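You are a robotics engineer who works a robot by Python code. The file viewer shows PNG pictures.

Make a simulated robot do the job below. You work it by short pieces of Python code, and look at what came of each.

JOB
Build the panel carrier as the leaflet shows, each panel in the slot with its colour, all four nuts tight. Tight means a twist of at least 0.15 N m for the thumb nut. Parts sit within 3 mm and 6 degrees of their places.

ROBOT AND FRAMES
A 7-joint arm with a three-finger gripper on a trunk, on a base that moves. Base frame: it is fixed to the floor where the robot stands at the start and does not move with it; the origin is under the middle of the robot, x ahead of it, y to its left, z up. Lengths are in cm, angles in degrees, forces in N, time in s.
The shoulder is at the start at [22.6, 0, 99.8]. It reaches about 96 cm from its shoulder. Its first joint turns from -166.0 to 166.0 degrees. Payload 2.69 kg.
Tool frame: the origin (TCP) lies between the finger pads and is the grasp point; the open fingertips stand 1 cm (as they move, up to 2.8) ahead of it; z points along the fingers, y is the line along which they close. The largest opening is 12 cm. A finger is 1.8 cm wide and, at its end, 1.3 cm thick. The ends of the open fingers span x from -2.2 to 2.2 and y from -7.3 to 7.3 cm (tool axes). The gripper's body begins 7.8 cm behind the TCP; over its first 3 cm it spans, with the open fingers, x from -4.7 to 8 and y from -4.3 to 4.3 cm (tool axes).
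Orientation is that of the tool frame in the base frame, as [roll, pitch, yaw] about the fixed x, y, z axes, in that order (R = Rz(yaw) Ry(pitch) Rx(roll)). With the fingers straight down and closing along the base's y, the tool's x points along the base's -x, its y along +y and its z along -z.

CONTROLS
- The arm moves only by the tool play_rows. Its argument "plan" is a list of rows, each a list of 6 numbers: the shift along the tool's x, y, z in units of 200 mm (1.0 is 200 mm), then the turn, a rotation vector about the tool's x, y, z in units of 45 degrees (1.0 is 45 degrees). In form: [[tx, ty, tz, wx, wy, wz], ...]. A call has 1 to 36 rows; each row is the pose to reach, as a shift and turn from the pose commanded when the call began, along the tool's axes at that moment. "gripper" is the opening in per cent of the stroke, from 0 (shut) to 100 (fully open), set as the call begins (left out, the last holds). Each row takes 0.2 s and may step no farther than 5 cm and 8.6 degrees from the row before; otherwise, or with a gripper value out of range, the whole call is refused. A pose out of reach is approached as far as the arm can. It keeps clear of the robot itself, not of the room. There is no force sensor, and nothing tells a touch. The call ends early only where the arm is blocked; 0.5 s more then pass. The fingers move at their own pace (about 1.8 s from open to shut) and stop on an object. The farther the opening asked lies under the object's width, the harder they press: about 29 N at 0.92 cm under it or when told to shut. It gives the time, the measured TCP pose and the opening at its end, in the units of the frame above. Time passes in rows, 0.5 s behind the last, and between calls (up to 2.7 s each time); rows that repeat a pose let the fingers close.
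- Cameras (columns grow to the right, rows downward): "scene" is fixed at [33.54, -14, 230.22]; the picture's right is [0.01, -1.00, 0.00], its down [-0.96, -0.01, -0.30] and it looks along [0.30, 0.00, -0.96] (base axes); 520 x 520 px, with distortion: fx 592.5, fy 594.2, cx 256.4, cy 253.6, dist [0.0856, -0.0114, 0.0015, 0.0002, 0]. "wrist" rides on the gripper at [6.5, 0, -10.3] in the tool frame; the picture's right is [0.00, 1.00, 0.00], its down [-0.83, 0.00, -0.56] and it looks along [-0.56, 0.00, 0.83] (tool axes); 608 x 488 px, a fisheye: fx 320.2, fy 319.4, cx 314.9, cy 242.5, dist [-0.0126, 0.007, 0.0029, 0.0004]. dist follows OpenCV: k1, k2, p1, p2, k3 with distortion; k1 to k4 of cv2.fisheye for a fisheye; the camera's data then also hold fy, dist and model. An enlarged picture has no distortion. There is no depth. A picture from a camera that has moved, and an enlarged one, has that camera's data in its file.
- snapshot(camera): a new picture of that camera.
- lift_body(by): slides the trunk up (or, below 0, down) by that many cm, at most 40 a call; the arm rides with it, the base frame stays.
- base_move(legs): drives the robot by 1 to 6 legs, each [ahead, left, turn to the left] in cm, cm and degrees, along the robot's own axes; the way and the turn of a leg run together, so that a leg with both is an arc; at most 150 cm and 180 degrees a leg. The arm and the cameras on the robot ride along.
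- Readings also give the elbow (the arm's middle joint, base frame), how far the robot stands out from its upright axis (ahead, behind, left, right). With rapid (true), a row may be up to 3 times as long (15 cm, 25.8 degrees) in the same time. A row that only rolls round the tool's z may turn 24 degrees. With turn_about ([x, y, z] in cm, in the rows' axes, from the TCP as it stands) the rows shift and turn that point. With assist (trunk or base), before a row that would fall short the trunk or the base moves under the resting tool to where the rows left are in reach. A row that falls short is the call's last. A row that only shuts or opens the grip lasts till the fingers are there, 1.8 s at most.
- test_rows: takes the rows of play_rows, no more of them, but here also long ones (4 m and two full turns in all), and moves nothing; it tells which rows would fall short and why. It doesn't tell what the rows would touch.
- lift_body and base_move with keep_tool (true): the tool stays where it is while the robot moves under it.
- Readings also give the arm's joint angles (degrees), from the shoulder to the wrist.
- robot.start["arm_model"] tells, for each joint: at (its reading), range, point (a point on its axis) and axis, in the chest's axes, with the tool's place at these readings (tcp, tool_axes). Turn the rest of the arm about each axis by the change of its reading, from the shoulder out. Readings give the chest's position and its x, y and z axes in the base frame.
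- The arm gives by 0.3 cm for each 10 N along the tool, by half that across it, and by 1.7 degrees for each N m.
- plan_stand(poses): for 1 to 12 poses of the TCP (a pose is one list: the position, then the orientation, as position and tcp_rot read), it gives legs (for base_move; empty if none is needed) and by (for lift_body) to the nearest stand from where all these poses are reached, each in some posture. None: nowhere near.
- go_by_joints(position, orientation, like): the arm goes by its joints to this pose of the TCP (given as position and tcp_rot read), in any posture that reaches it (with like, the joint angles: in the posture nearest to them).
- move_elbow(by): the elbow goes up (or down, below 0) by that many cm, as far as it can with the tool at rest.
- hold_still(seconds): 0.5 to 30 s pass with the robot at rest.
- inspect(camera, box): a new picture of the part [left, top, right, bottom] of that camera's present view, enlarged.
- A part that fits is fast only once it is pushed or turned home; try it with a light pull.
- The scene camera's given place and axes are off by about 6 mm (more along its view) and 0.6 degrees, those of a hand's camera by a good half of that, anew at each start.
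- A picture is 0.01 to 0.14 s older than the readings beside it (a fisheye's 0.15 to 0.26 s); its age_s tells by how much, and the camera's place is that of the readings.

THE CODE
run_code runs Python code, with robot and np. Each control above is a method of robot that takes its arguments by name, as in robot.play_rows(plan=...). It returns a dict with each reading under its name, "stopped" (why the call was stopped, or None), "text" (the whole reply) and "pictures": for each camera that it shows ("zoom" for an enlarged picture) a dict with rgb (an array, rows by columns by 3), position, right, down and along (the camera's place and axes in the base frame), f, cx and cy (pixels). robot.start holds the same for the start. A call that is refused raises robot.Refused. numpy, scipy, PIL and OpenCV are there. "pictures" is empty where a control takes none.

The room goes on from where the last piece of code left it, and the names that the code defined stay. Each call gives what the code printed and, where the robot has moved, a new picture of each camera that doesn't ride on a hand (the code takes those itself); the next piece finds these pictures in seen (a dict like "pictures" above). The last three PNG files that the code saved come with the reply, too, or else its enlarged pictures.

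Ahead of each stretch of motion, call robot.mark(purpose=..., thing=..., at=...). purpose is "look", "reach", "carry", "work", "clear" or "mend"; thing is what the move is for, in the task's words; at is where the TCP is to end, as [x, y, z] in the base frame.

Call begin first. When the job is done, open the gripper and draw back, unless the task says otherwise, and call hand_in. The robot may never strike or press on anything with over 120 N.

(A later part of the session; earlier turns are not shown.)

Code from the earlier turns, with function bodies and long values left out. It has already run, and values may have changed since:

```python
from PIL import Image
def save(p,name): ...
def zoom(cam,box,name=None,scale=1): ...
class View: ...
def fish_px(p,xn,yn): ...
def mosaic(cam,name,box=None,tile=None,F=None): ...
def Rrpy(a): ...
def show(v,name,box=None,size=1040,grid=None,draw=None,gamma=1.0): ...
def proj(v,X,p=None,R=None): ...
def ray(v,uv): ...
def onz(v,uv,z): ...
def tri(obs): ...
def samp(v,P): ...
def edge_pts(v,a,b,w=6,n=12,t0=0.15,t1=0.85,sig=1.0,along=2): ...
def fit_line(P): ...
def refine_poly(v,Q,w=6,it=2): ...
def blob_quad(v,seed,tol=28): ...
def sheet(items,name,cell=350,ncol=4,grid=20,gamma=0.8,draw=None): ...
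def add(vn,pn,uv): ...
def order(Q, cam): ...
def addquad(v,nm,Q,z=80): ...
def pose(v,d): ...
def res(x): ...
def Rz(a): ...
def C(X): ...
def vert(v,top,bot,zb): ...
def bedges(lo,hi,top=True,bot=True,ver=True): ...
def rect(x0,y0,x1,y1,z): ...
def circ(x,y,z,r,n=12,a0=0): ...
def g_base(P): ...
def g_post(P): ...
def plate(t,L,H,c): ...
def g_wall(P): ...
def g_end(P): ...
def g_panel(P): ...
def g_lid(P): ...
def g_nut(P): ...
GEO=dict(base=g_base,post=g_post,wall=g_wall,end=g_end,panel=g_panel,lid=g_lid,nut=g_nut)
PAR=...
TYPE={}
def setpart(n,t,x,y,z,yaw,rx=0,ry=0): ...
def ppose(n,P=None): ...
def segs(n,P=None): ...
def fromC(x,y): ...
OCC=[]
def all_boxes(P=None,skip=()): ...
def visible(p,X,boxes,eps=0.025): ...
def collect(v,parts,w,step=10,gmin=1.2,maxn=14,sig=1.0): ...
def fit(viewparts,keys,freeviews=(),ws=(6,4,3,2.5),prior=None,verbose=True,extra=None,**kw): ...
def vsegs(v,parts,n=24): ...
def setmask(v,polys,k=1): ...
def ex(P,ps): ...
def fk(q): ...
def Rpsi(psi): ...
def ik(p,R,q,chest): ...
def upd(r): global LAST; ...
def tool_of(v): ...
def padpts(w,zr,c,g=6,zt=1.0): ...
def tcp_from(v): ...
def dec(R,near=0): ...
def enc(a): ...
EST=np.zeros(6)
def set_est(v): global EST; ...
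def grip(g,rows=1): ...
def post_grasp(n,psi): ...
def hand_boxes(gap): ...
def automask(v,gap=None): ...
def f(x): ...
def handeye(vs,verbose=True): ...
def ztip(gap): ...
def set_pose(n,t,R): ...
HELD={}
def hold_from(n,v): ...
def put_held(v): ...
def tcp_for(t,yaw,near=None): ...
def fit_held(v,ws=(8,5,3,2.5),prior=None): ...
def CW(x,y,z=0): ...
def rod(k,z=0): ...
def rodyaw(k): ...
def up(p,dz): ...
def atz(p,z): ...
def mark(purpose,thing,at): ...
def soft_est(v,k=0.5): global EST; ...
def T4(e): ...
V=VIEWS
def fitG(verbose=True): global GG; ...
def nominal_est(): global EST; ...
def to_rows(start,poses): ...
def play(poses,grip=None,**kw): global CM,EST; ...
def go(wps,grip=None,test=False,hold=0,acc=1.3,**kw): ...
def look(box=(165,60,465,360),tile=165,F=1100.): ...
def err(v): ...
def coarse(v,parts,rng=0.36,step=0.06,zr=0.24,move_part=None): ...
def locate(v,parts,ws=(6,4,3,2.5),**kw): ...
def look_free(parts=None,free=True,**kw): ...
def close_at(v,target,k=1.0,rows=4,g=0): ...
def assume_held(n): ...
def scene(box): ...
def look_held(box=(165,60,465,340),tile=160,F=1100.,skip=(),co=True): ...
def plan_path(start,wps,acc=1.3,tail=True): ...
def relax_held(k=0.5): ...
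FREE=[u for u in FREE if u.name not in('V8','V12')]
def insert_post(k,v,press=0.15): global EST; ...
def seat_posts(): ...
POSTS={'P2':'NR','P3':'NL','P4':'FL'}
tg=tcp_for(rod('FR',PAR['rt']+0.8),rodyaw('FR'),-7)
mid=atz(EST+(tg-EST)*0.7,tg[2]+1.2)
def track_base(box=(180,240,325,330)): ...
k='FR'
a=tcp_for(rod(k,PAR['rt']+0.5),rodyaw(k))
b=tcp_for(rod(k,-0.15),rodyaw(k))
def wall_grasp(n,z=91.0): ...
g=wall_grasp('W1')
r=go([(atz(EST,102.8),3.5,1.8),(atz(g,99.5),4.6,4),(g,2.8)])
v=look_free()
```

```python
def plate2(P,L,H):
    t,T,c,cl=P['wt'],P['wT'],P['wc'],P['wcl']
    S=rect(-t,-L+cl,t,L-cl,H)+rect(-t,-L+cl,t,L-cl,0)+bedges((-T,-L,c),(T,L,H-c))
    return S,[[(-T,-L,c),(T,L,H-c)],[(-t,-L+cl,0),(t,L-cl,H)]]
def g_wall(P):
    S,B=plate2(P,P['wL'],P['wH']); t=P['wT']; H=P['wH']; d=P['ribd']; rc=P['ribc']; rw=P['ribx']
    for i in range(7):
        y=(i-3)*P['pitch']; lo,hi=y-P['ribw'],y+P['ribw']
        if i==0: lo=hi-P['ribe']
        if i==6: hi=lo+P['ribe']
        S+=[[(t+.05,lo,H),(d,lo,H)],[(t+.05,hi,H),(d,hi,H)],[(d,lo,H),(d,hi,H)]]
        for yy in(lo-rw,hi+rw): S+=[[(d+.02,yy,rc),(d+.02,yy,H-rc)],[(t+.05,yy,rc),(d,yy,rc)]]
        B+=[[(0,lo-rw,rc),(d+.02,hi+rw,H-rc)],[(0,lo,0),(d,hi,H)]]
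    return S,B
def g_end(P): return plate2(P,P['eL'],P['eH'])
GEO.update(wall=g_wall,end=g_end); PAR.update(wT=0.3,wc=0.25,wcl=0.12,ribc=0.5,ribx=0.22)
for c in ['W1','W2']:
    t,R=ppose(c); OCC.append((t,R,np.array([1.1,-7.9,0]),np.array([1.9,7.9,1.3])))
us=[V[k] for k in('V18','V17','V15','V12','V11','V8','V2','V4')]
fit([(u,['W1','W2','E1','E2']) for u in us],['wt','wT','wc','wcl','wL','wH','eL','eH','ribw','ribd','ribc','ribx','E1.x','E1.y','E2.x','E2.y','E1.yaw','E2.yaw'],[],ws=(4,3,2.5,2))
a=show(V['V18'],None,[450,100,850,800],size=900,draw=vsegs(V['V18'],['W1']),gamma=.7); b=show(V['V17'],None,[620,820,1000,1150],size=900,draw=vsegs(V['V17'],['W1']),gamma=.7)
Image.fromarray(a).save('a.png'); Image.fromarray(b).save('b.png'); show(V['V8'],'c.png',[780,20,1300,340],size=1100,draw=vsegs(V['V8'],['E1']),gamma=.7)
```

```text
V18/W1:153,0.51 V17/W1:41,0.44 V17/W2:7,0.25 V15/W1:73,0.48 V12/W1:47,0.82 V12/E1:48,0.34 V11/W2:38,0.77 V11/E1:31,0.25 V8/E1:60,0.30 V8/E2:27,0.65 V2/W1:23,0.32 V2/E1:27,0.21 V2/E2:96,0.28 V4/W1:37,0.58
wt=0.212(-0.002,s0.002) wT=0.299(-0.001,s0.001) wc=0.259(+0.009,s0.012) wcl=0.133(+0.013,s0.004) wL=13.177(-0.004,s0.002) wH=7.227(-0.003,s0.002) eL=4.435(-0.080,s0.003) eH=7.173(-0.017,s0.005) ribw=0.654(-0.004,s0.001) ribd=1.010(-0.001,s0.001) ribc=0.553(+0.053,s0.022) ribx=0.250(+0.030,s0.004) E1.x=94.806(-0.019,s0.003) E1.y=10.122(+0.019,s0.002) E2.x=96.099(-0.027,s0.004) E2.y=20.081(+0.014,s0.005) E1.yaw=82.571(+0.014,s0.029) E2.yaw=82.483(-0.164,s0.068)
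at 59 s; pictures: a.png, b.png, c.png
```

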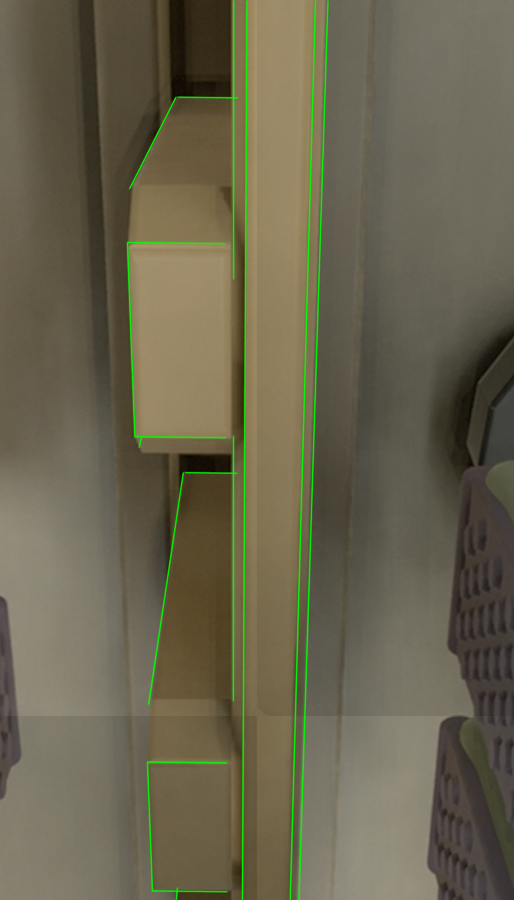

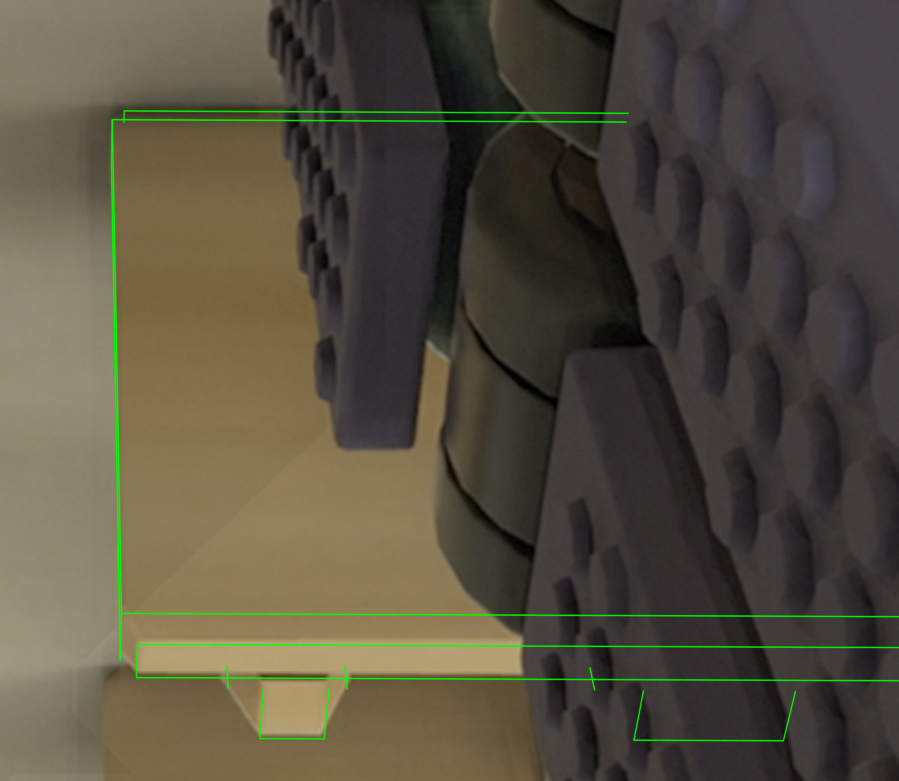

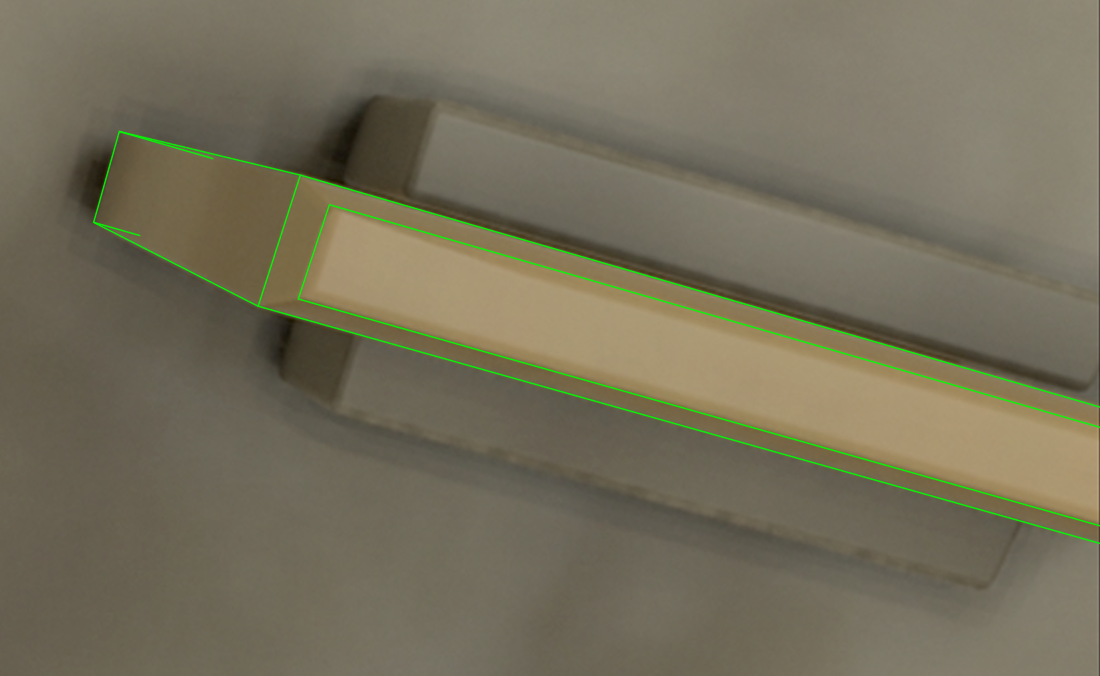

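```python
r=close_at(v,g,k=0.7)
assert 1.0<r['finger_gap']<1.5
assume_held('W1'); OCC[:]=OCC; fitG(False); nominal_est()
def wall_seat(side,z=0): return CW(side*PAR['rx'],0,z)
tg=tcp_for(wall_seat(-1,PAR['pH']+0.7),PAR['base.yaw'],82); print(tg)
mark('carry','first side wall into the near grooves',up(tg,-11.1))
r=go([(atz(EST,tg[2]+2.0),4.4,3.5),(up(tg,2.0),4.4,2.5),(tg,2)])
s=scene([170,235,330,325]); fit([(s,['base'])],['base.x','base.y','base.yaw'],[],ws=(4,3,2.5)); seat_posts()
v=look_held(box=(165,30,465,370)); FREE.append(v); print('wall',C(ppose('W1')[0])-C(wall_seat(-1,PAR['pH'])),PAR['W1.yaw']-PAR['base.yaw'],PAR['W1.rx'],PAR['W1.ry'])
show(v,'a.png',size=1200,draw=vsegs(v,list(TYPE)),gamma=0.7); show(s,'b.png',size=1300,draw=vsegs(s,['base','W1']+list(POSTS)),gamma=0.8)
```

```text
actual-EST [-0.046 -0.054  0.105 -0.004  0.019 -0.155]
t 59.5 pos [87.5, -14.06, 90.8] rot [-180.0, 0.0, -97.5] gap 1.3 q [-35.2, 110.0, 86.0, 97.1, 69.7, 91.3, 34.5] elbow [67.81, 16.2, 112.63] chest [28.59, -0.04, 99.71]  
rows 4 EST [ 87.531 -14.238  91.     82.543   0.      0.   ] read-EST [-0.031  0.178 -0.2  ] [-0.043  0.     0.   ]
nominal-EST [ 0.032  0.027 -0.086 -0.004 -0.021  0.083]
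[ 65.192 -11.411 103.515  82.642   0.      0.   ]
t 62.8 pos [65.24, -11.06, 103.41] rot [-180.0, 0.0, -97.5] gap 1.3 q [-54.3, 117.2, 53.2, 124.9, 46.3, 100.1, 13.4] elbow [58.95, 23.4, 118.1] chest [28.55, 0.04, 99.73]  
rows 15 EST [ 65.192 -11.411 103.515  82.642   0.      0.   ] read-EST [ 0.048  0.351 -0.105] [-0.142  0.     0.   ]
S5 (539, 958, 3) 6 tiles 9.1 s
S5/base:269,0.22
base.x=70.359(+0.055,s0.003) base.y=-12.060(+0.011,s0.003) base.yaw=-7.202(+0.156,s0.018)
V19 (1467, 1411, 3) 9 tiles 21.5 s
coarse [-0.06  0.   -0.12] 3.93 at0 3.61 168
V19/base:249,0.07 V19/P3:11,1.90 V19/P4:2,0.88 V19/yellow:6,0.36 V19/blue:8,0.30

V19 dp [0.028 0.055 0.064] dr [-0.073  0.091 -0.064] sd [0.025 0.013 0.008 0.026 0.049 0.013]
coarse [-0.08 -0.04 -0.08] 3.61 at0 1.48 81
V19/W1:142,0.40
W1.x=64.829(-0.034,s0.005) W1.y=-11.277(+0.015,s0.004) W1.z=96.572(+0.066,s0.004) W1.yaw=-7.405(+0.017,s0.014) W1.rx=0.098(+0.171,s0.034) W1.ry=0.345(+0.254,s0.045)
in-hand change [-0.06  -0.039 -0.146] [-0.274 -0.137 -0.017]
in hand [-0.06   0.321  6.878] [-89.983   0.274  -0.137]
actual-EST [-0.042  0.041 -0.066 -0.064 -0.072  0.091]
wall [-0.07  0.09  0.78] -0.2025987208213076 0.09838203292407945 0.3454639381196976
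at 63 s; pictures: scene, a.png, b.png
```

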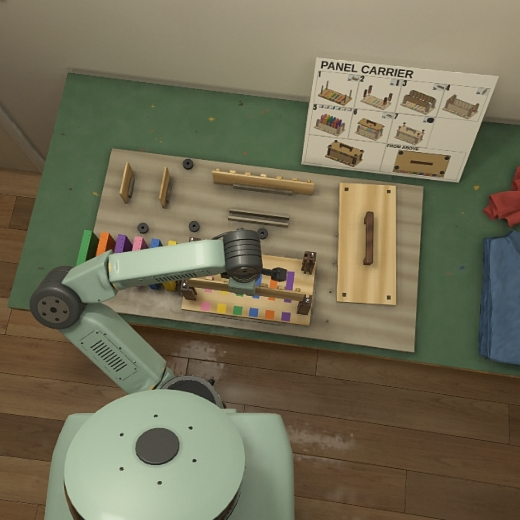

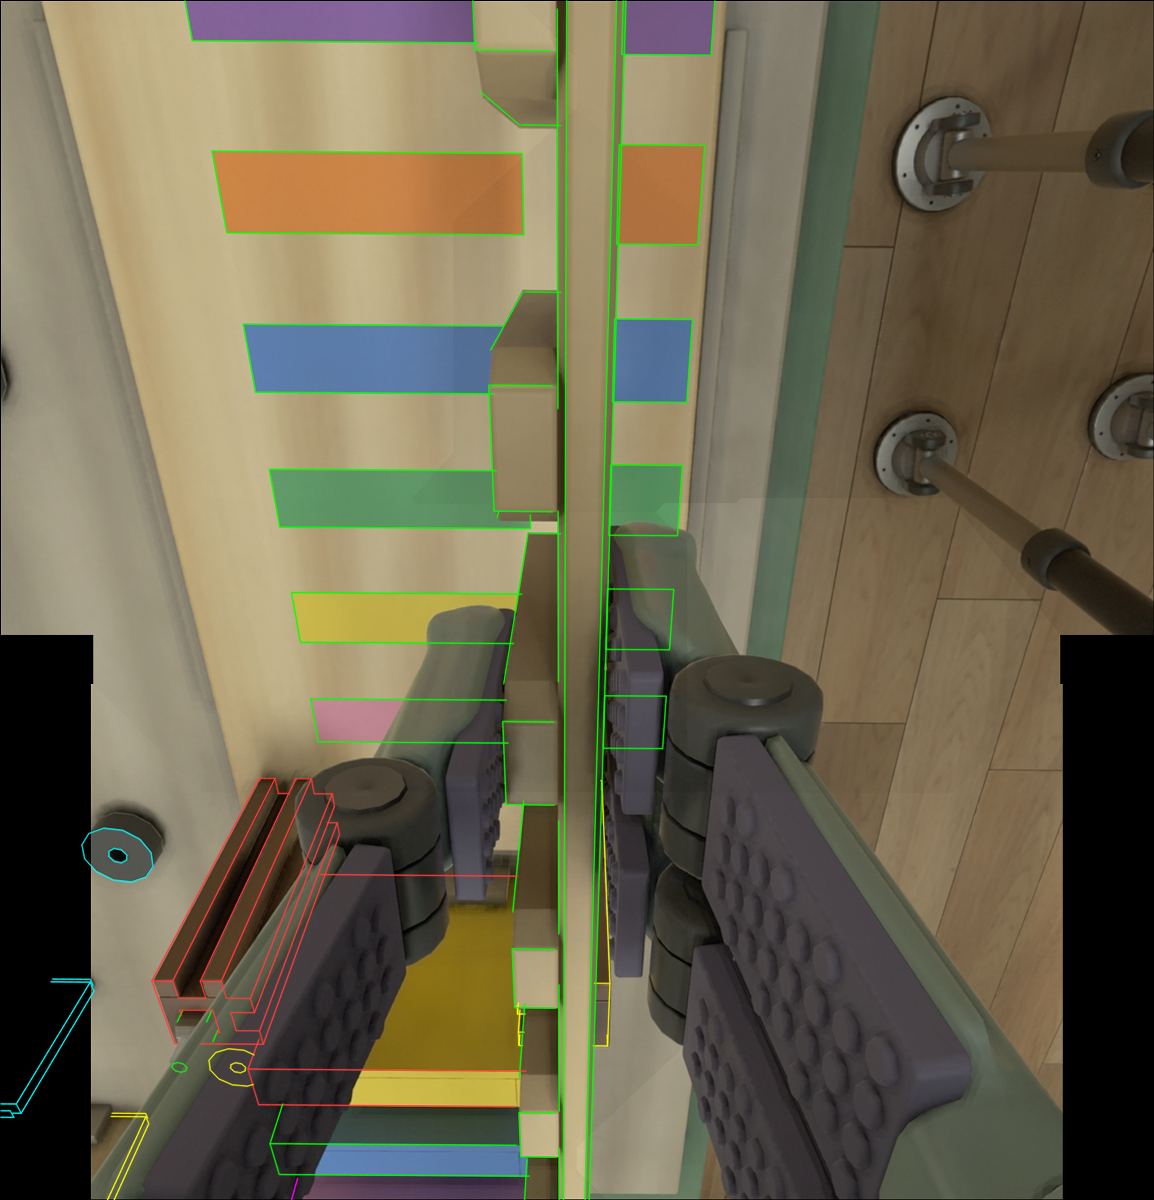

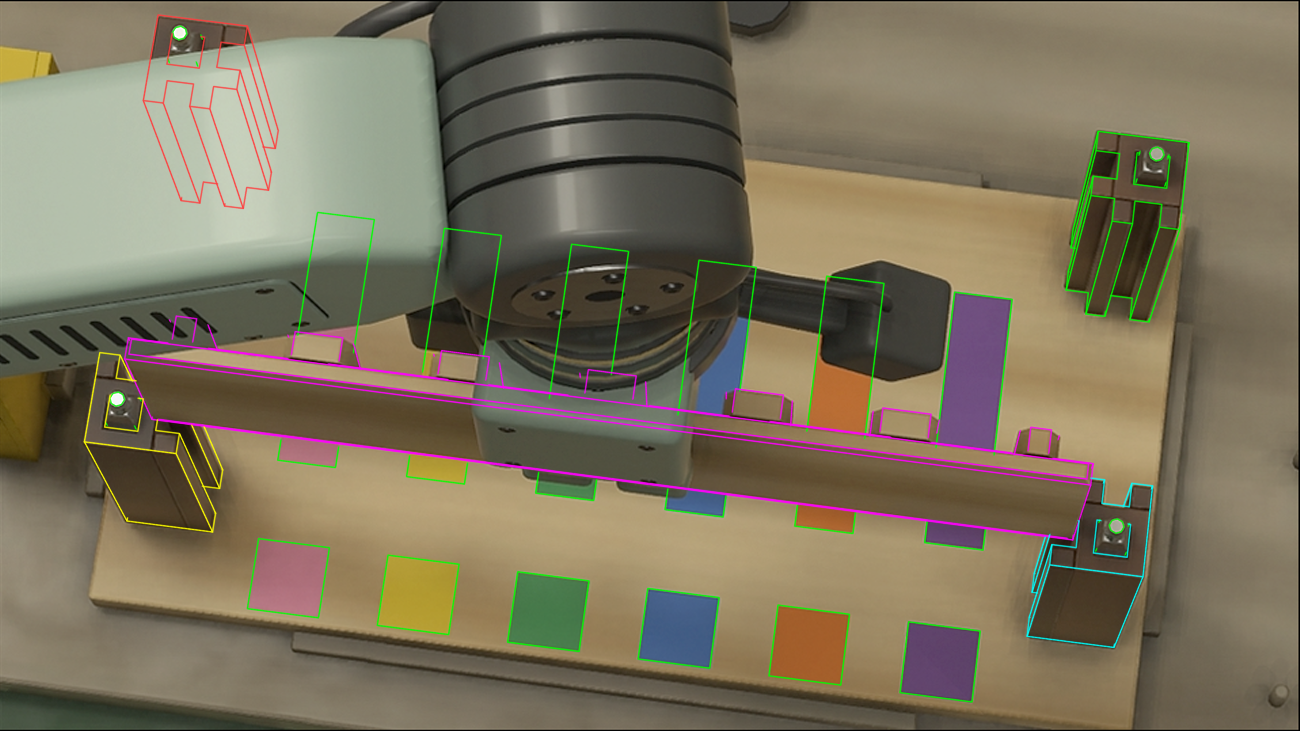

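```python
setmask(s,[[(0,80),(300,30),(430,0),(745,0),(760,250),(960,260),(960,380),(700,400),(700,500),(470,480),(470,340),(130,365),(0,385)]],958/1300)
fit([(s,['base'])],['base.x','base.y','base.yaw'],[],ws=(3,2.5)); seat_posts()
def fit_posts(views,names):
    fit([(u,names) for u in views],[n+'.'+k for n in names for k in('x','y','yaw','rx','ry')],[],ws=(3,2.5,2),prior=dict(x=.04,y=.04,yaw=3,rx=.3,ry=.3))
def B(X): t,R=ppose('base'); return (np.asarray(X)-t)@R
def ptop(n,loc): t,R=ppose(n); return t+R@np.r_[loc,PAR['pH']]
fit_posts([s],['P2','P3','P1'])
for n in('P2','P3','P1'): print(n,'hole top',B(ptop(n,[0,0])),'foot',B(ppose(n)[0]),'groove x',B(ptop(n,[1.2,0])),'groove y',B(ptop(n,[0,1.2])))
fit([(v,['base'])],[],[v],ws=(3,2.5),prior={v.name:(0.3,0.1)}); put_held(v); err(v)
def wall_ends(n): t,R=ppose(n); L=PAR['wL'] if TYPE[n]=='wall' else PAR['eL']; return B([t+R@[0,L,0],t+R@[0,-L,0]])
print('wrist says',wall_ends('W1'))
keep=dict(PAR); fit([(s,['W1'])],['W1.x','W1.y','W1.yaw'],[],ws=(3,2.5,2)); print('scene says',wall_ends('W1')); PAR.update(keep)
```

```text
S5/base:208,0.19
base.x=70.359(+0.000,s0.003) base.y=-12.060(-0.000,s0.003) base.yaw=-7.203(-0.000,s0.018)
S5/P2:56,0.25 S5/P3:57,0.32 S5/P1:94,0.36
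P2.x=63.056(-0.045,s0.012) P2.y=-25.502(+0.000,s0.012) P2.yaw=-7.417(-0.214,s0.311) P2.rx=0.128(+0.128,s0.084) P2.ry=0.026(+0.026,s0.079) P3.x=66.629(-0.045,s0.011) P3.y=2.798(+0.033,s0.012) P3.yaw=-96.434(+0.769,s0.341) P3.rx=-0.062(-0.062,s0.093) P3.ry=0.101(+0.101,s0.081) P1.x=74.067(+0.024,s0.013) P1.y=-26.840(+0.045,s0.011) P1.yaw=-277.737(-0.534,s0.276) P1.rx=0.025(+0.025,s0.073) P1.ry=0.050(+0.050,s0.083)
P2 hole top [ -5.552 -14.274  10.401] foot [ -5.559 -14.251   0.   ] groove x [ -4.352 -14.278  10.4  ] groove y [ -5.547 -13.074  10.404]
P3 hole top [-5.546 14.286 10.401] foot [-5.563 14.273  0.   ] groove x [-5.53  13.087 10.403] groove y [-4.346 14.303 10.399]
P1 hole top [  5.542 -14.201  10.401] foot [  5.532 -14.198   0.   ] groove x [  5.553 -13.001  10.402] groove y [  4.342 -14.19   10.402]
V19/base:263,0.07

V19 dp [ 0.003 -0.006  0.001] dr [0.011 0.005 0.003] sd [0.028 0.022 0.009 0.044 0.054 0.013]
actual-EST [-0.04   0.037 -0.064 -0.061 -0.061  0.096]
wrist says [[ -5.537  13.258  11.199]
 [ -5.629 -13.096  11.17 ]]
S5/W1:81,0.50
W1.x=64.827(-0.002,s0.005) W1.y=-11.275(+0.005,s0.008) W1.yaw=-7.439(-0.037,s0.037)
scene says [[ -5.532  13.263  11.199]
 [ -5.641 -13.091  11.17 ]]
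at 63 s; pictures: none, as the robot has not moved
```

```python
soft_est(v,0.9); relax_held(1.0)
yaw=PAR['base.yaw']-0.03
a=tcp_for(CW(-5.54,0.006,PAR['pH']+0.3),yaw); print(a-EST)
r=go([(a,0.3,0.12),(up(a,-1.5),0.45)])
v=look_held(box=(165,30,465,370),co=False); print(wall_ends('W1'))
s=scene([170,260,330,346]); show(s,'b.png',size=1300,draw=vsegs(s,['base','W1']+list(POSTS)),gamma=0.8)
```

```text
actual-EST [-0.04   0.037 -0.064 -0.061 -0.061  0.096]
[-0.012 -0.062 -0.481  0.163 -0.115 -0.341]
t 64.5 pos [65.25, -11.22, 101.47] rot [-179.5, 0.0, -97.0] gap 1.3 q [-52.2, 113.7, 53.9, 127.3, 49.4, 100.6, 10.0] elbow [60.58, 23.56, 115.83] chest [28.45, 0.0, 99.7]  
rows 7 EST [ 65.144 -11.439 101.47   82.75   -0.17   -0.255] read-EST [ 0.106  0.219 -0.   ] [ 0.25   0.109 -0.242]
V20 (1467, 1411, 3) 9 tiles 22.6 s
coarse [0.06 0.   0.12] 3.86 at0 3.33 173
V20/base:271,0.09 V20/P3:25,0.34 V20/yellow:6,0.35 V20/blue:1,0.62

V20 dp [-0.022 -0.046  0.016] dr [ 0.019 -0.103  0.268] sd [0.014 0.015 0.007 0.031 0.029 0.012]
V20/W1:140,0.41
W1.x=64.901(-0.001,s0.005) W1.y=-11.394(+0.002,s0.004) W1.z=94.730(-0.001,s0.004) W1.yaw=-6.954(+0.011,s0.014) W1.rx=0.037(+0.018,s0.035) W1.ry=-0.093(+0.009,s0.044)
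in-hand change [-0.002  0.001  0.001] [-0.011 -0.017 -0.011]
in hand [-0.062  0.323  6.879] [-89.972   0.285  -0.153]
actual-EST [ 0.027 -0.038  0.14   0.268  0.02  -0.103]
[[ -5.556  13.153   9.351]
 [ -5.441 -13.201   9.329]]
S6 (516, 957, 3) 3 tiles 5.3 s
at 65 s; pictures: scene, b.png
```

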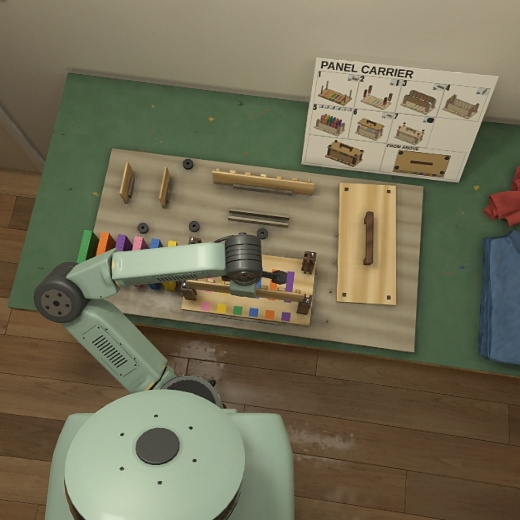

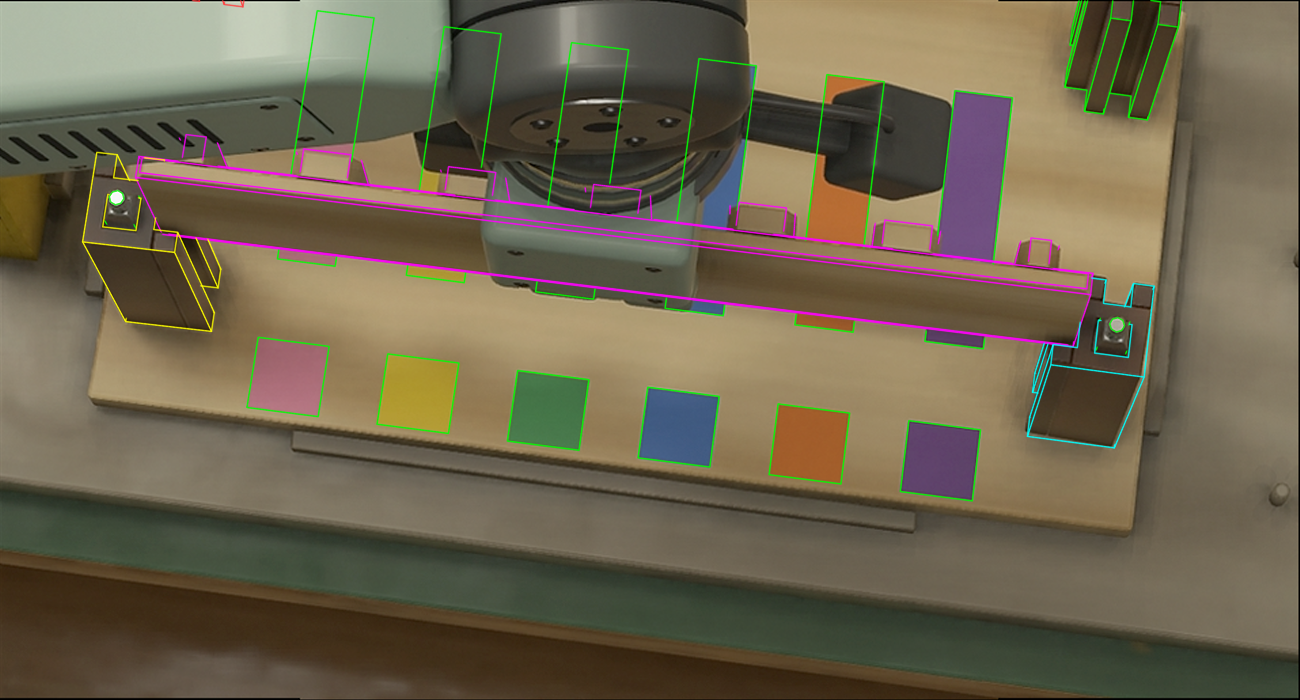

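```python
soft_est(v,0.4)
b=tcp_for(CW(-5.52,0.0,-0.12),yaw); print(b-EST)
r=go([(up(b,1),2.0,0.5),(b,0.7)])
v=look_held(box=(165,30,465,370),co=False); print(wall_ends('W1'))
show(v,'a.png',size=900,draw=vsegs(v,list(TYPE)),gamma=0.7)
```

```text
actual-EST [ 0.027 -0.038  0.14   0.268  0.02  -0.103]
[ 0.008  0.007 -9.46  -0.118 -0.026  0.032]
t 66.3 pos [65.24, -11.26, 92.34] rot [-179.6, 0.0, -97.0] gap 1.3 q [-52.4, 108.4, 65.1, 136.9, 59.8, 92.3, 7.6] elbow [61.49, 24.98, 112.4] chest [28.42, 0.0, 99.72]  
rows 8 EST [ 65.163 -11.447  92.151  82.739  -0.188  -0.264] read-EST [0.077 0.187 0.189] [ 0.261  0.139 -0.133]
V21 (1467, 1411, 3) 9 tiles 20.4 s
coarse [ 0.   -0.06  0.12] 3.87 at0 3.33 150
V21/base:224,0.10 V21/P3:22,1.62 V21/yellow:2,1.30

V21 dp [-0.023 -0.022 -0.033] dr [ 0.071 -0.109  0.269] sd [0.012 0.011 0.006 0.035 0.037 0.01 ]
V21/W1:140,0.44
W1.x=64.858(-0.005,s0.006) W1.y=-11.424(+0.001,s0.004) W1.z=85.366(-0.000,s0.004) W1.yaw=-6.964(+0.000,s0.015) W1.rx=0.070(-0.002,s0.036) W1.ry=-0.032(+0.077,s0.051)
in-hand change [-0.     0.005  0.   ] [-0.076  0.011 -0.   ]
in hand [-0.062  0.327  6.879] [-89.972   0.361  -0.142]
actual-EST [-0.033 -0.064  0.097  0.269  0.073 -0.11 ]
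[[ -5.592  13.118  -0.007]
 [ -5.482 -13.236  -0.04 ]]
at 66 s; pictures: scene, a.png
```

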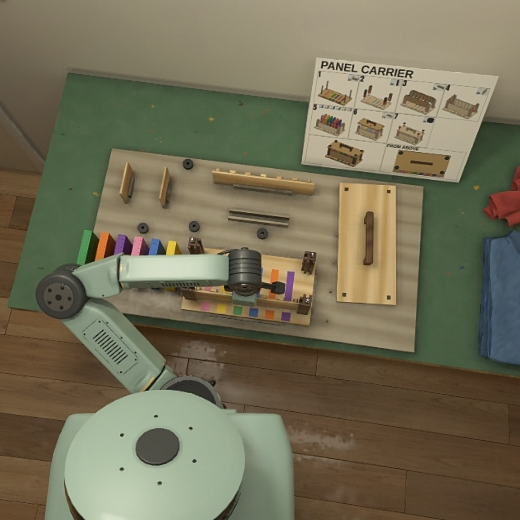

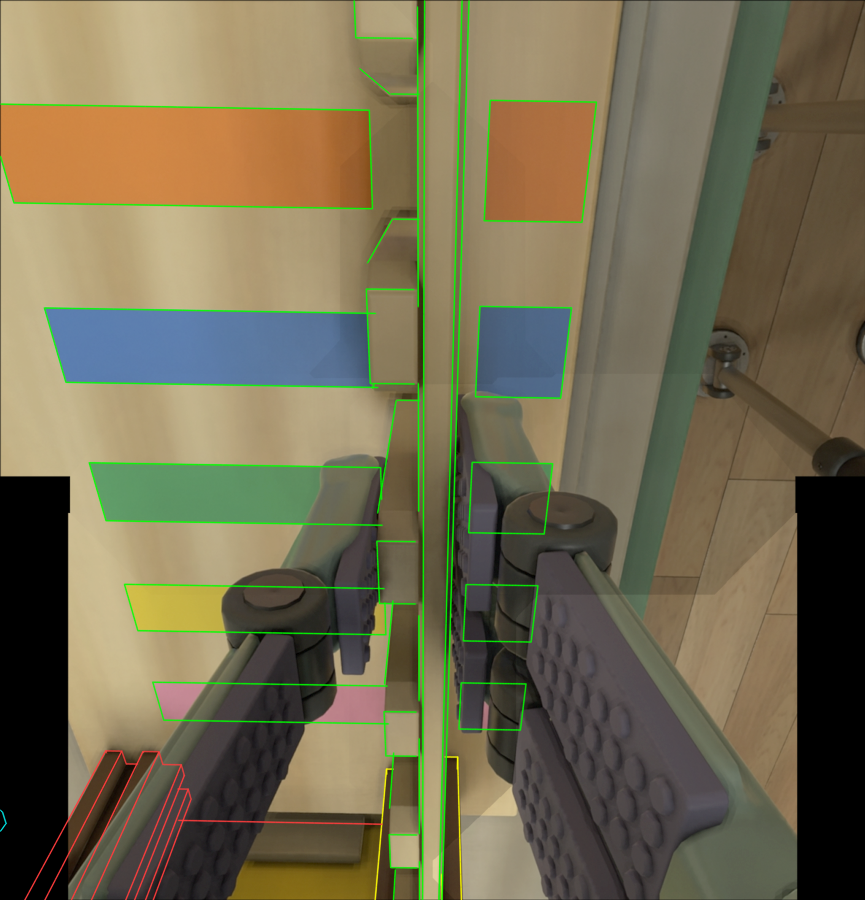

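```python
HELD['n']=None; PAR['W1.z']=PAR['base.z']; PAR['W1.rx']=0; PAR['W1.ry']=0
mark('clear','first side wall',EST)
grip(30); fitG(False); nominal_est()
g=wall_grasp('W2'); print(g)
mark('reach','second ribbed side wall',g)
r=go([(atz(EST,99.5),3.5,3),(atz(g,98.5),4.6,4),(g,2.8)])
v=look_free(); show(v,'a.png',size=900,draw=vsegs(v,list(TYPE)),gamma=0.8)
s=scene([170,240,330,330]); s.mask[:]=False
fit([(s,['base'])],['base.x','base.y','base.yaw'],[],ws=(4,3,2.5)); seat_posts(); fit_posts([s],list(POSTS))
for n in POSTS: print(n,'hole top',B(ptop(n,[0,0])),'groove x',B(ptop(n,[1.2,0])),'groove y',B(ptop(n,[0,1.2])))
fit([(s,['W1'])],['W1.x','W1.y','W1.yaw'],[],ws=(3,2.5,2)); print(wall_ends('W1'))
show(s,'b.png',size=1300,draw=vsegs(s,['base','W1']+list(POSTS)),gamma=0.8)
```

```text
t 67.1 pos [65.24, -11.31, 91.86] rot [-179.4, 0.0, -97.5] gap 3.55 q [-52.4, 108.2, 65.3, 137.2, 60.2, 92.2, 7.9] elbow [61.59, 24.66, 112.43] chest [28.45, 0.0, 99.7]  
nominal-EST [ 0.031 -0.005 -0.083 -0.059  0.042 -0.042]
[ 96.485 -15.407  91.     82.49    0.      0.   ]
t 70.7 pos [96.33, -15.06, 90.91] rot [-179.9, 0.0, -97.5] gap 3.55 q [-24.0, 104.1, 85.3, 74.5, 77.7, 98.1, 45.4] elbow [71.64, 10.81, 108.56] chest [28.45, 0.0, 99.7]  
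rows 17 EST [ 96.485 -15.407  91.     82.49    0.      0.   ] read-EST [-0.155  0.347 -0.09 ] [ 0.01  -0.013 -0.099]
V22 (1244, 1301, 3) 4 tiles 10.0 s
coarse [-0.06  0.06  0.12] 3.15 at0 1.44 76
V22/W2:151,0.54

V22 dp [-0.029  0.036 -0.015] dr [ 0.016 -0.166 -0.055] sd [0.008 0.005 0.008 0.026 0.042 0.018]
actual-EST [-0.053  0.098  0.11  -0.055  0.016 -0.166]
S7 (539, 958, 3) 6 tiles 8.3 s
S7/base:330,0.15
base.x=70.357(-0.002,s0.003) base.y=-12.059(+0.001,s0.002) base.yaw=-7.202(+0.001,s0.017)
S7/P2:59,0.18 S7/P3:64,0.42 S7/P4:82,0.26 S7/P1:93,0.40
P2.x=63.081(-0.019,s0.011) P2.y=-25.492(+0.009,s0.014) P2.yaw=-8.839(-1.637,s0.301) P2.rx=-0.017(-0.017,s0.102) P2.ry=0.042(+0.042,s0.073) P3.x=66.632(-0.040,s0.012) P3.y=2.800(+0.034,s0.015) P3.yaw=-97.477(-0.276,s0.368) P3.rx=-0.170(-0.170,s0.104) P3.ry=0.121(+0.121,s0.081) P4.x=77.586(-0.028,s0.015) P4.y=1.364(-0.020,s0.010) P4.yaw=-187.236(-0.034,s0.351) P4.rx=-0.103(-0.103,s0.074) P4.ry=-0.058(-0.058,s0.099) P1.x=74.065(+0.023,s0.013) P1.y=-26.841(+0.043,s0.011) P1.yaw=-277.720(-0.518,s0.280) P1.rx=0.013(+0.013,s0.075) P1.ry=0.046(+0.046,s0.084)
P2 hole top [ -5.527 -14.235  10.401] groove x [ -4.328 -14.27   10.4  ] groove y [ -5.493 -13.036  10.401]
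P3 hole top [-5.541 14.308 10.401] groove x [-5.547 13.108 10.405] groove y [-4.341 14.302 10.399]
P4 hole top [ 5.477 14.24  10.401] groove x [ 4.277 14.241 10.4  ] groove y [ 5.476 13.04  10.403]
P1 hole top [  5.54  -14.201  10.401] groove x [  5.551 -13.001  10.401] groove y [  4.34  -14.191  10.402]
S7/W1:104,0.51
W1.x=64.862(+0.004,s0.005) W1.y=-11.436(-0.012,s0.008) W1.yaw=-6.897(+0.066,s0.038)
[[ -5.6    13.106   0.   ]
 [ -5.46  -13.248   0.   ]]
at 71 s; pictures: scene, a.png, b.png
```

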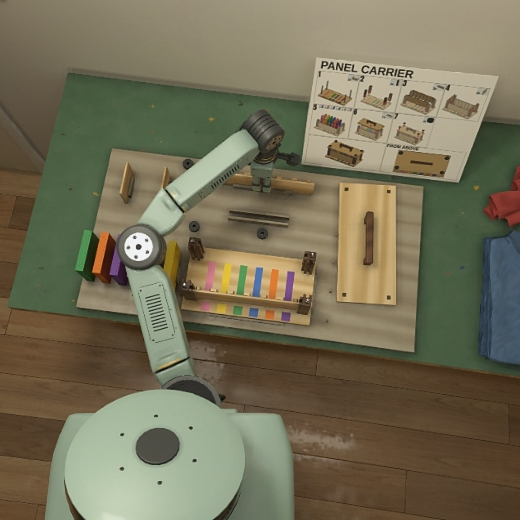

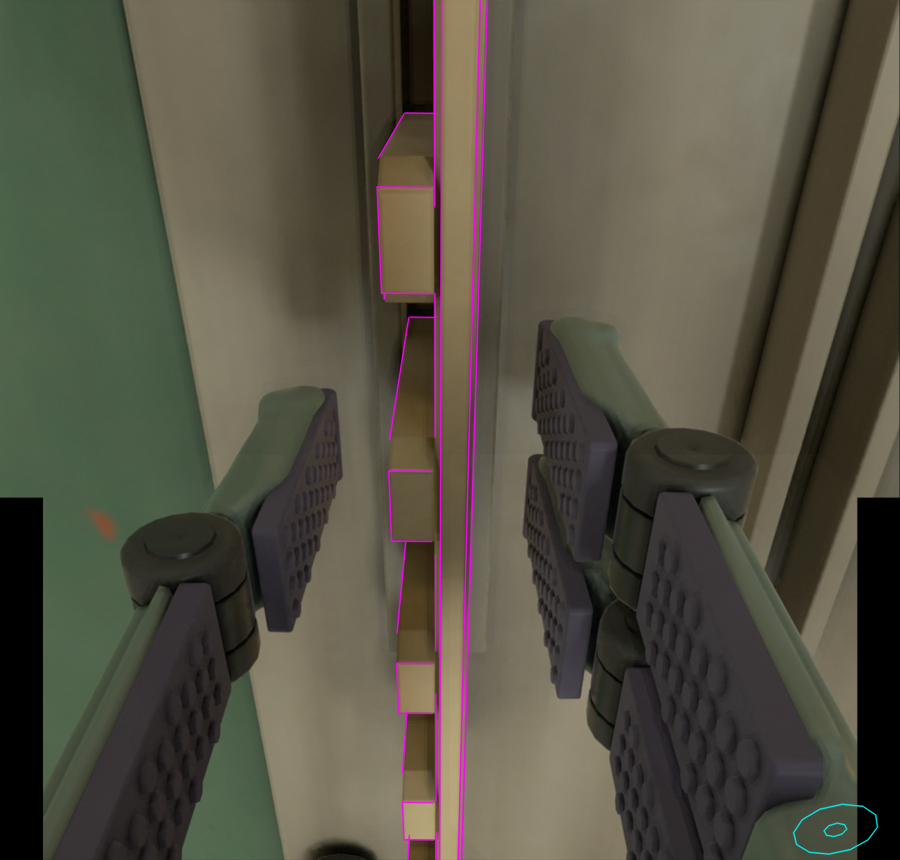

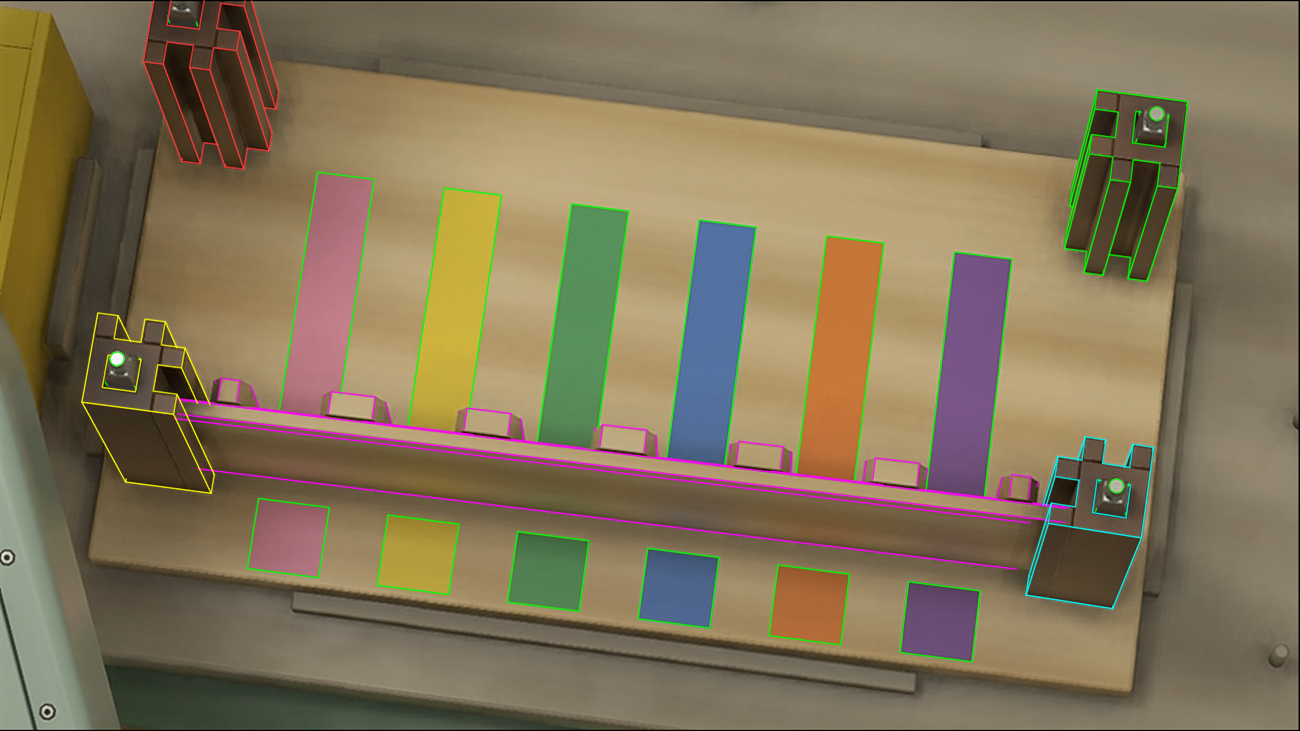

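```python
r=close_at(v,g,k=0.7)
assert 1.0<r['finger_gap']<1.5
assume_held('W2'); fitG(False); nominal_est()
yaw=PAR['base.yaw']+180+0.165
tg=tcp_for(CW(5.513,0.02,PAR['pH']+0.7),yaw,262); print(tg)
mark('carry','second side wall into the far grooves',up(tg,-11.1))
top=tg[2]+2.3
m1=atz(EST,top); m1[3]+=8
wps=[(atz(EST,99),4.4,2),(m1,4.4,3.5),(atz(tg,top),4.6,2.0),(tg,2)]
print(go(wps,test=True).round(1))
```

```text
actual-EST [-0.053  0.098  0.11  -0.055  0.016 -0.166]
t 71.6 pos [96.36, -15.17, 90.89] rot [-179.9, 0.0, -97.5] gap 1.33 q [-23.9, 104.0, 85.4, 74.5, 77.7, 98.0, 45.3] elbow [71.98, 10.74, 108.58] chest [28.45, 0.0, 99.7]  
rows 4 EST [ 96.485 -15.407  91.     82.49    0.      0.   ] read-EST [-0.125  0.237 -0.11 ] [ 0.01  -0.013 -0.099]
nominal-EST [ 0.038 -0.054 -0.09   0.049 -0.006  0.089]
[ 75.472 -12.686 103.515 262.963   0.      0.   ]
31 rows every row is in reach
[[ 96.5 -15.5  91.8  82.5  -0.    0.1]
 [ 96.5 -15.5  93.8  82.5  -0.    0.1]
 [ 96.5 -15.5  97.1  82.5  -0.    0.1]
 [ 96.5 -15.5 100.8  84.6  -0.    0.1]
 [ 96.4 -15.4 104.4  89.7  -0.    0.1]
 [ 95.9 -15.4 105.8  95.7  -0.    0.1]
 [ 95.  -15.3 105.8 103.1  -0.    0.1]
 [ 94.  -15.1 105.8 111.2  -0.    0.1]
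 [ 93.  -15.  105.8 119.3  -0.    0.1]
 [ 92.  -14.9 105.8 127.4  -0.    0.1]
 [ 91.  -14.7 105.8 135.5  -0.    0.1]
 [ 90.  -14.6 105.8 143.6  -0.    0.1]
 [ 89.1 -14.5 105.8 151.7  -0.    0.1]
 [ 88.1 -14.3 105.8 159.8  -0.    0.1]
 [ 87.1 -14.2 105.8 167.9  -0.    0. ]
 [ 86.1 -14.1 105.8 176.   -0.    0. ]
 [ 85.1 -14.  105.8 184.1  -0.    0. ]
 [ 84.1 -13.8 105.8 192.2  -0.    0. ]
 [ 83.1 -13.7 105.8 200.3  -0.    0. ]
 [ 82.1 -13.6 105.8 208.4  -0.    0. ]
 [ 81.1 -13.4 105.8 216.5  -0.    0. ]
 [ 80.2 -13.3 105.8 224.6  -0.    0. ]
 [ 79.2 -13.2 105.8 232.7  -0.    0. ]
 [ 78.2 -13.  105.8 240.8  -0.    0. ]
 [ 77.2 -12.9 105.8 248.9  -0.    0. ]
 [ 76.3 -12.8 105.8 255.8  -0.    0. ]
 [ 75.8 -12.7 105.7 260.6  -0.    0. ]
 [ 75.5 -12.7 104.6 262.8  -0.    0. ]
 [ 75.5 -12.7 103.9 263.   -0.    0. ]
 [ 75.5 -12.7 103.6 263.    0.    0. ]
 [ 75.5 -12.7 103.5 263.    0.    0. ]]
at 72 s; pictures: scene
```

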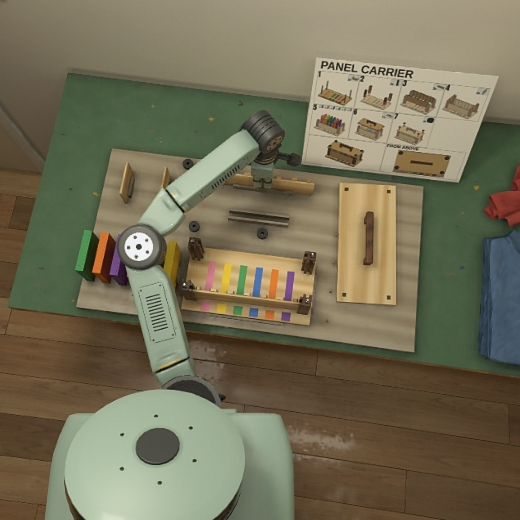

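```python
r=go(wps)
v=look_held(box=(165,30,465,370)); FREE.append(v); print('wrist says',wall_ends('W2'),PAR['W2.rx'],PAR['W2.ry'])
s=scene([175,215,335,301])
keep=dict(PAR); fit([(s,['W2'])],['W2.x','W2.y','W2.yaw'],[],ws=(3,2.5,2)); print('scene says',wall_ends('W2')); PAR.update(keep)
show(v,'a.png',size=1000,draw=vsegs(v,list(TYPE)),gamma=0.7); show(s,'b.png',size=1300,draw=vsegs(s,['base','W1','W2']+list(POSTS)),gamma=0.8)
```

```text
t 78.1 pos [75.43, -12.4, 103.37] rot [-179.7, 0.1, 82.9] gap 1.33 q [-45.8, 117.5, 65.2, 109.0, 55.2, 101.7, -156.0] elbow [62.61, 20.14, 117.7] chest [28.57, -0.09, 99.81]  
rows 31 EST [ 75.472 -12.686 103.515 262.963   0.      0.   ] read-EST [-0.042  0.286 -0.145] [-0.064 -0.062  0.31 ]
V23 (1467, 1411, 3) 9 tiles 20.1 s
coarse [ 0.06 -0.06  0.  ] 3.46 at0 2.95 251
V23/base:164,0.15 V23/P1:12,0.67 V23/W1:205,0.71 V23/lid:10,0.19 V23/N1:35,0.53

V23 dp [ 0.014 -0.012  0.022] dr [ 0.068  0.014 -0.004] sd [0.012 0.01  0.006 0.019 0.025 0.013]
coarse [ 0.08  0.   -0.08] 3.45 at0 1.96 81
V23/W2:148,0.47
W2.x=75.854(+0.036,s0.006) W2.y=-12.816(-0.034,s0.005) W2.z=96.603(+0.017,s0.004) W2.yaw=-186.993(+0.048,s0.013) W2.rx=-0.221(-0.288,s0.039) W2.ry=-0.231(-0.245,s0.046)
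in-hand change [-0.039 -0.04  -0.097] [-0.278 -0.256 -0.048]
in hand [-0.039  0.32   6.927] [-89.952   0.278  -0.256]
actual-EST [ 0.071 -0.059  0.015 -0.004  0.068  0.014]
wrist says [[  5.596 -13.238  11.257]
 [  5.5    13.115  11.169]] -0.2206464906851368 -0.23095039472274775
S8 (516, 958, 3) 3 tiles 5.2 s
S8/W2:161,0.55
W2.x=75.850(-0.004,s0.004) W2.y=-12.858(-0.043,s0.005) W2.yaw=-187.139(-0.146,s0.035)
scene says [[  5.564 -13.282  11.256]
 [  5.535  13.073  11.169]]
at 78 s; pictures: scene, a.png, b.png
```

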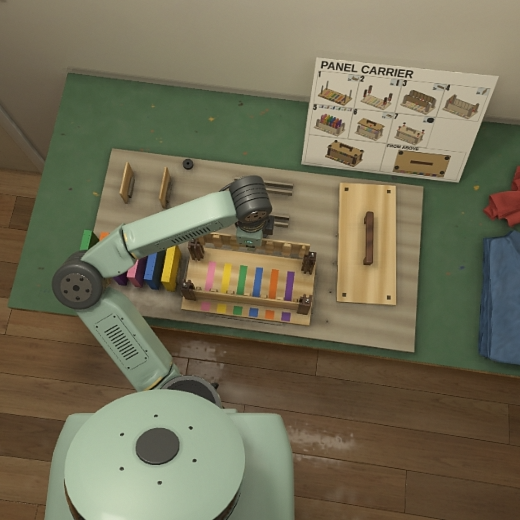

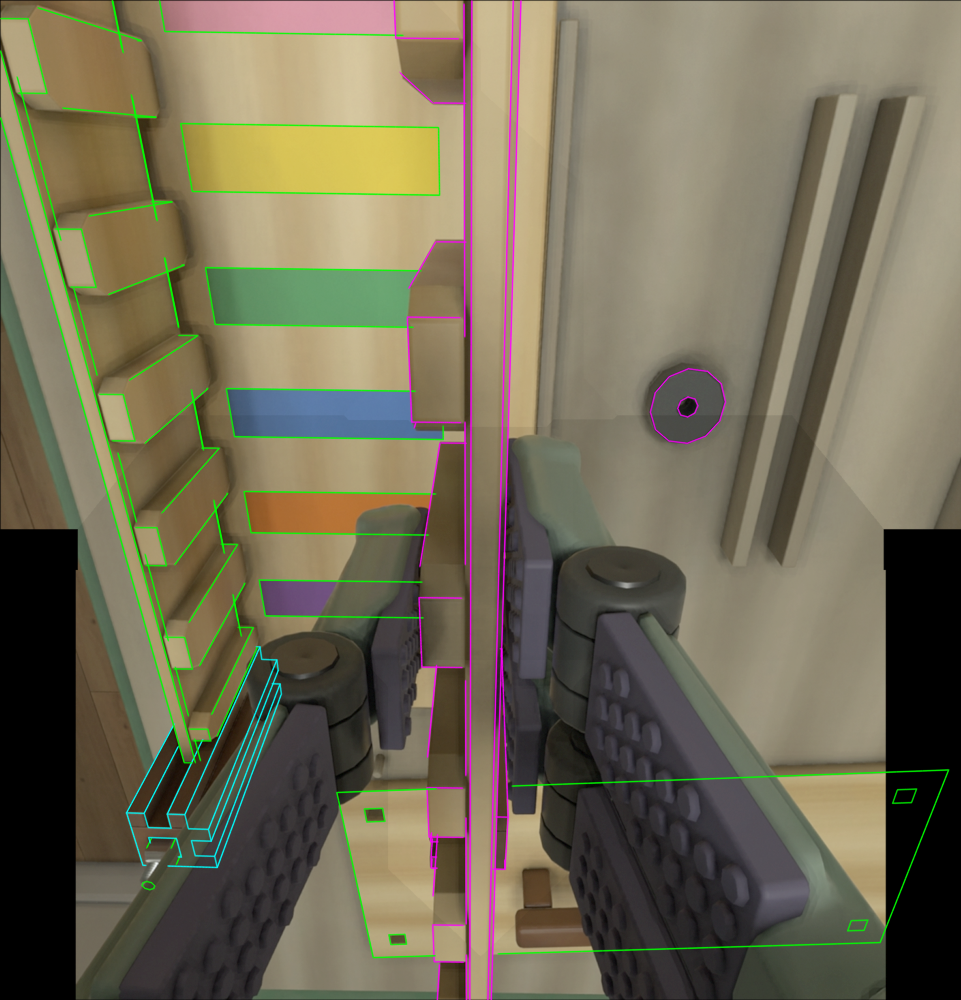

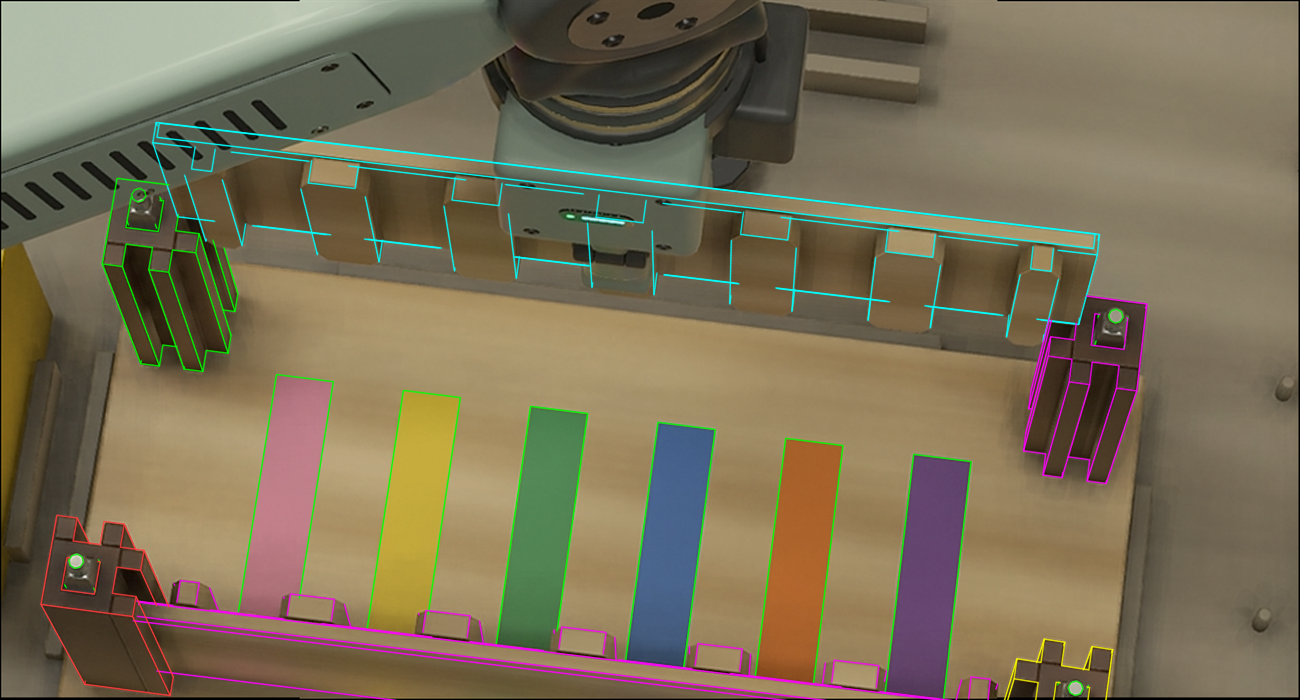

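```python
RB=ppose('base')[1]
d=RB@np.array([-0.035,0.10,0]); a=EST.copy(); a[:3]+=d; a[2]-=0.45
zb=ppose('W2')[0][2]-PAR['base.z']
b=up(a,-(zb-0.45)-0.12); b[:3]+=RB@np.array([0.02,-0.03,0])
r=go([(a,0.3,0.12),(up(a,-1.3),0.45,0.4),(up(b,1),2.0,0.5),(b,0.7)])
v=look_held(box=(165,30,465,370),co=False); print(wall_ends('W2'))
show(v,'a.png',size=900,draw=vsegs(v,list(TYPE)),gamma=0.7)
```

```text
t 80.7 pos [75.33, -12.31, 92.35] rot [-179.7, 0.1, 82.9] gap 1.33 q [-46.7, 110.8, 75.5, 119.9, 64.6, 91.5, -159.2] elbow [63.85, 21.76, 113.5] chest [28.55, -0.09, 99.82]  
rows 12 EST [ 75.466 -12.615  92.183 262.963   0.      0.   ] read-EST [-0.136  0.305  0.167] [-0.064 -0.062  0.31 ]
V24 (1467, 1411, 3) 9 tiles 17.5 s
coarse [ 0.   -0.06  0.12] 3.55 at0 1.27 131
V24/base:125,0.10 V24/P1:12,0.76 V24/W1:13,1.92 V24/lid:1,0.03 V24/N1:43,0.39

V24 dp [ 0.013 -0.017 -0.009] dr [ 0.021  0.116 -0.05 ] sd [0.01  0.009 0.005 0.03  0.027 0.014]
V24/W2:142,0.33
W2.x=75.736(-0.015,s0.007) W2.y=-12.747(+0.016,s0.004) W2.z=85.369(+0.005,s0.004) W2.yaw=-187.044(-0.006,s0.013) W2.rx=-0.119(+0.149,s0.036) W2.ry=-0.005(+0.124,s0.057)
in-hand change [ 0.014 -0.017 -0.005] [0.141 0.133 0.006]
in hand [-0.025  0.303  6.923] [-89.958   0.137  -0.124]
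actual-EST [-0.014 -0.072  0.11  -0.05   0.021  0.115]
[[  5.459 -13.186   0.006]
 [  5.386  13.168  -0.047]]
at 81 s; pictures: scene, a.png
```

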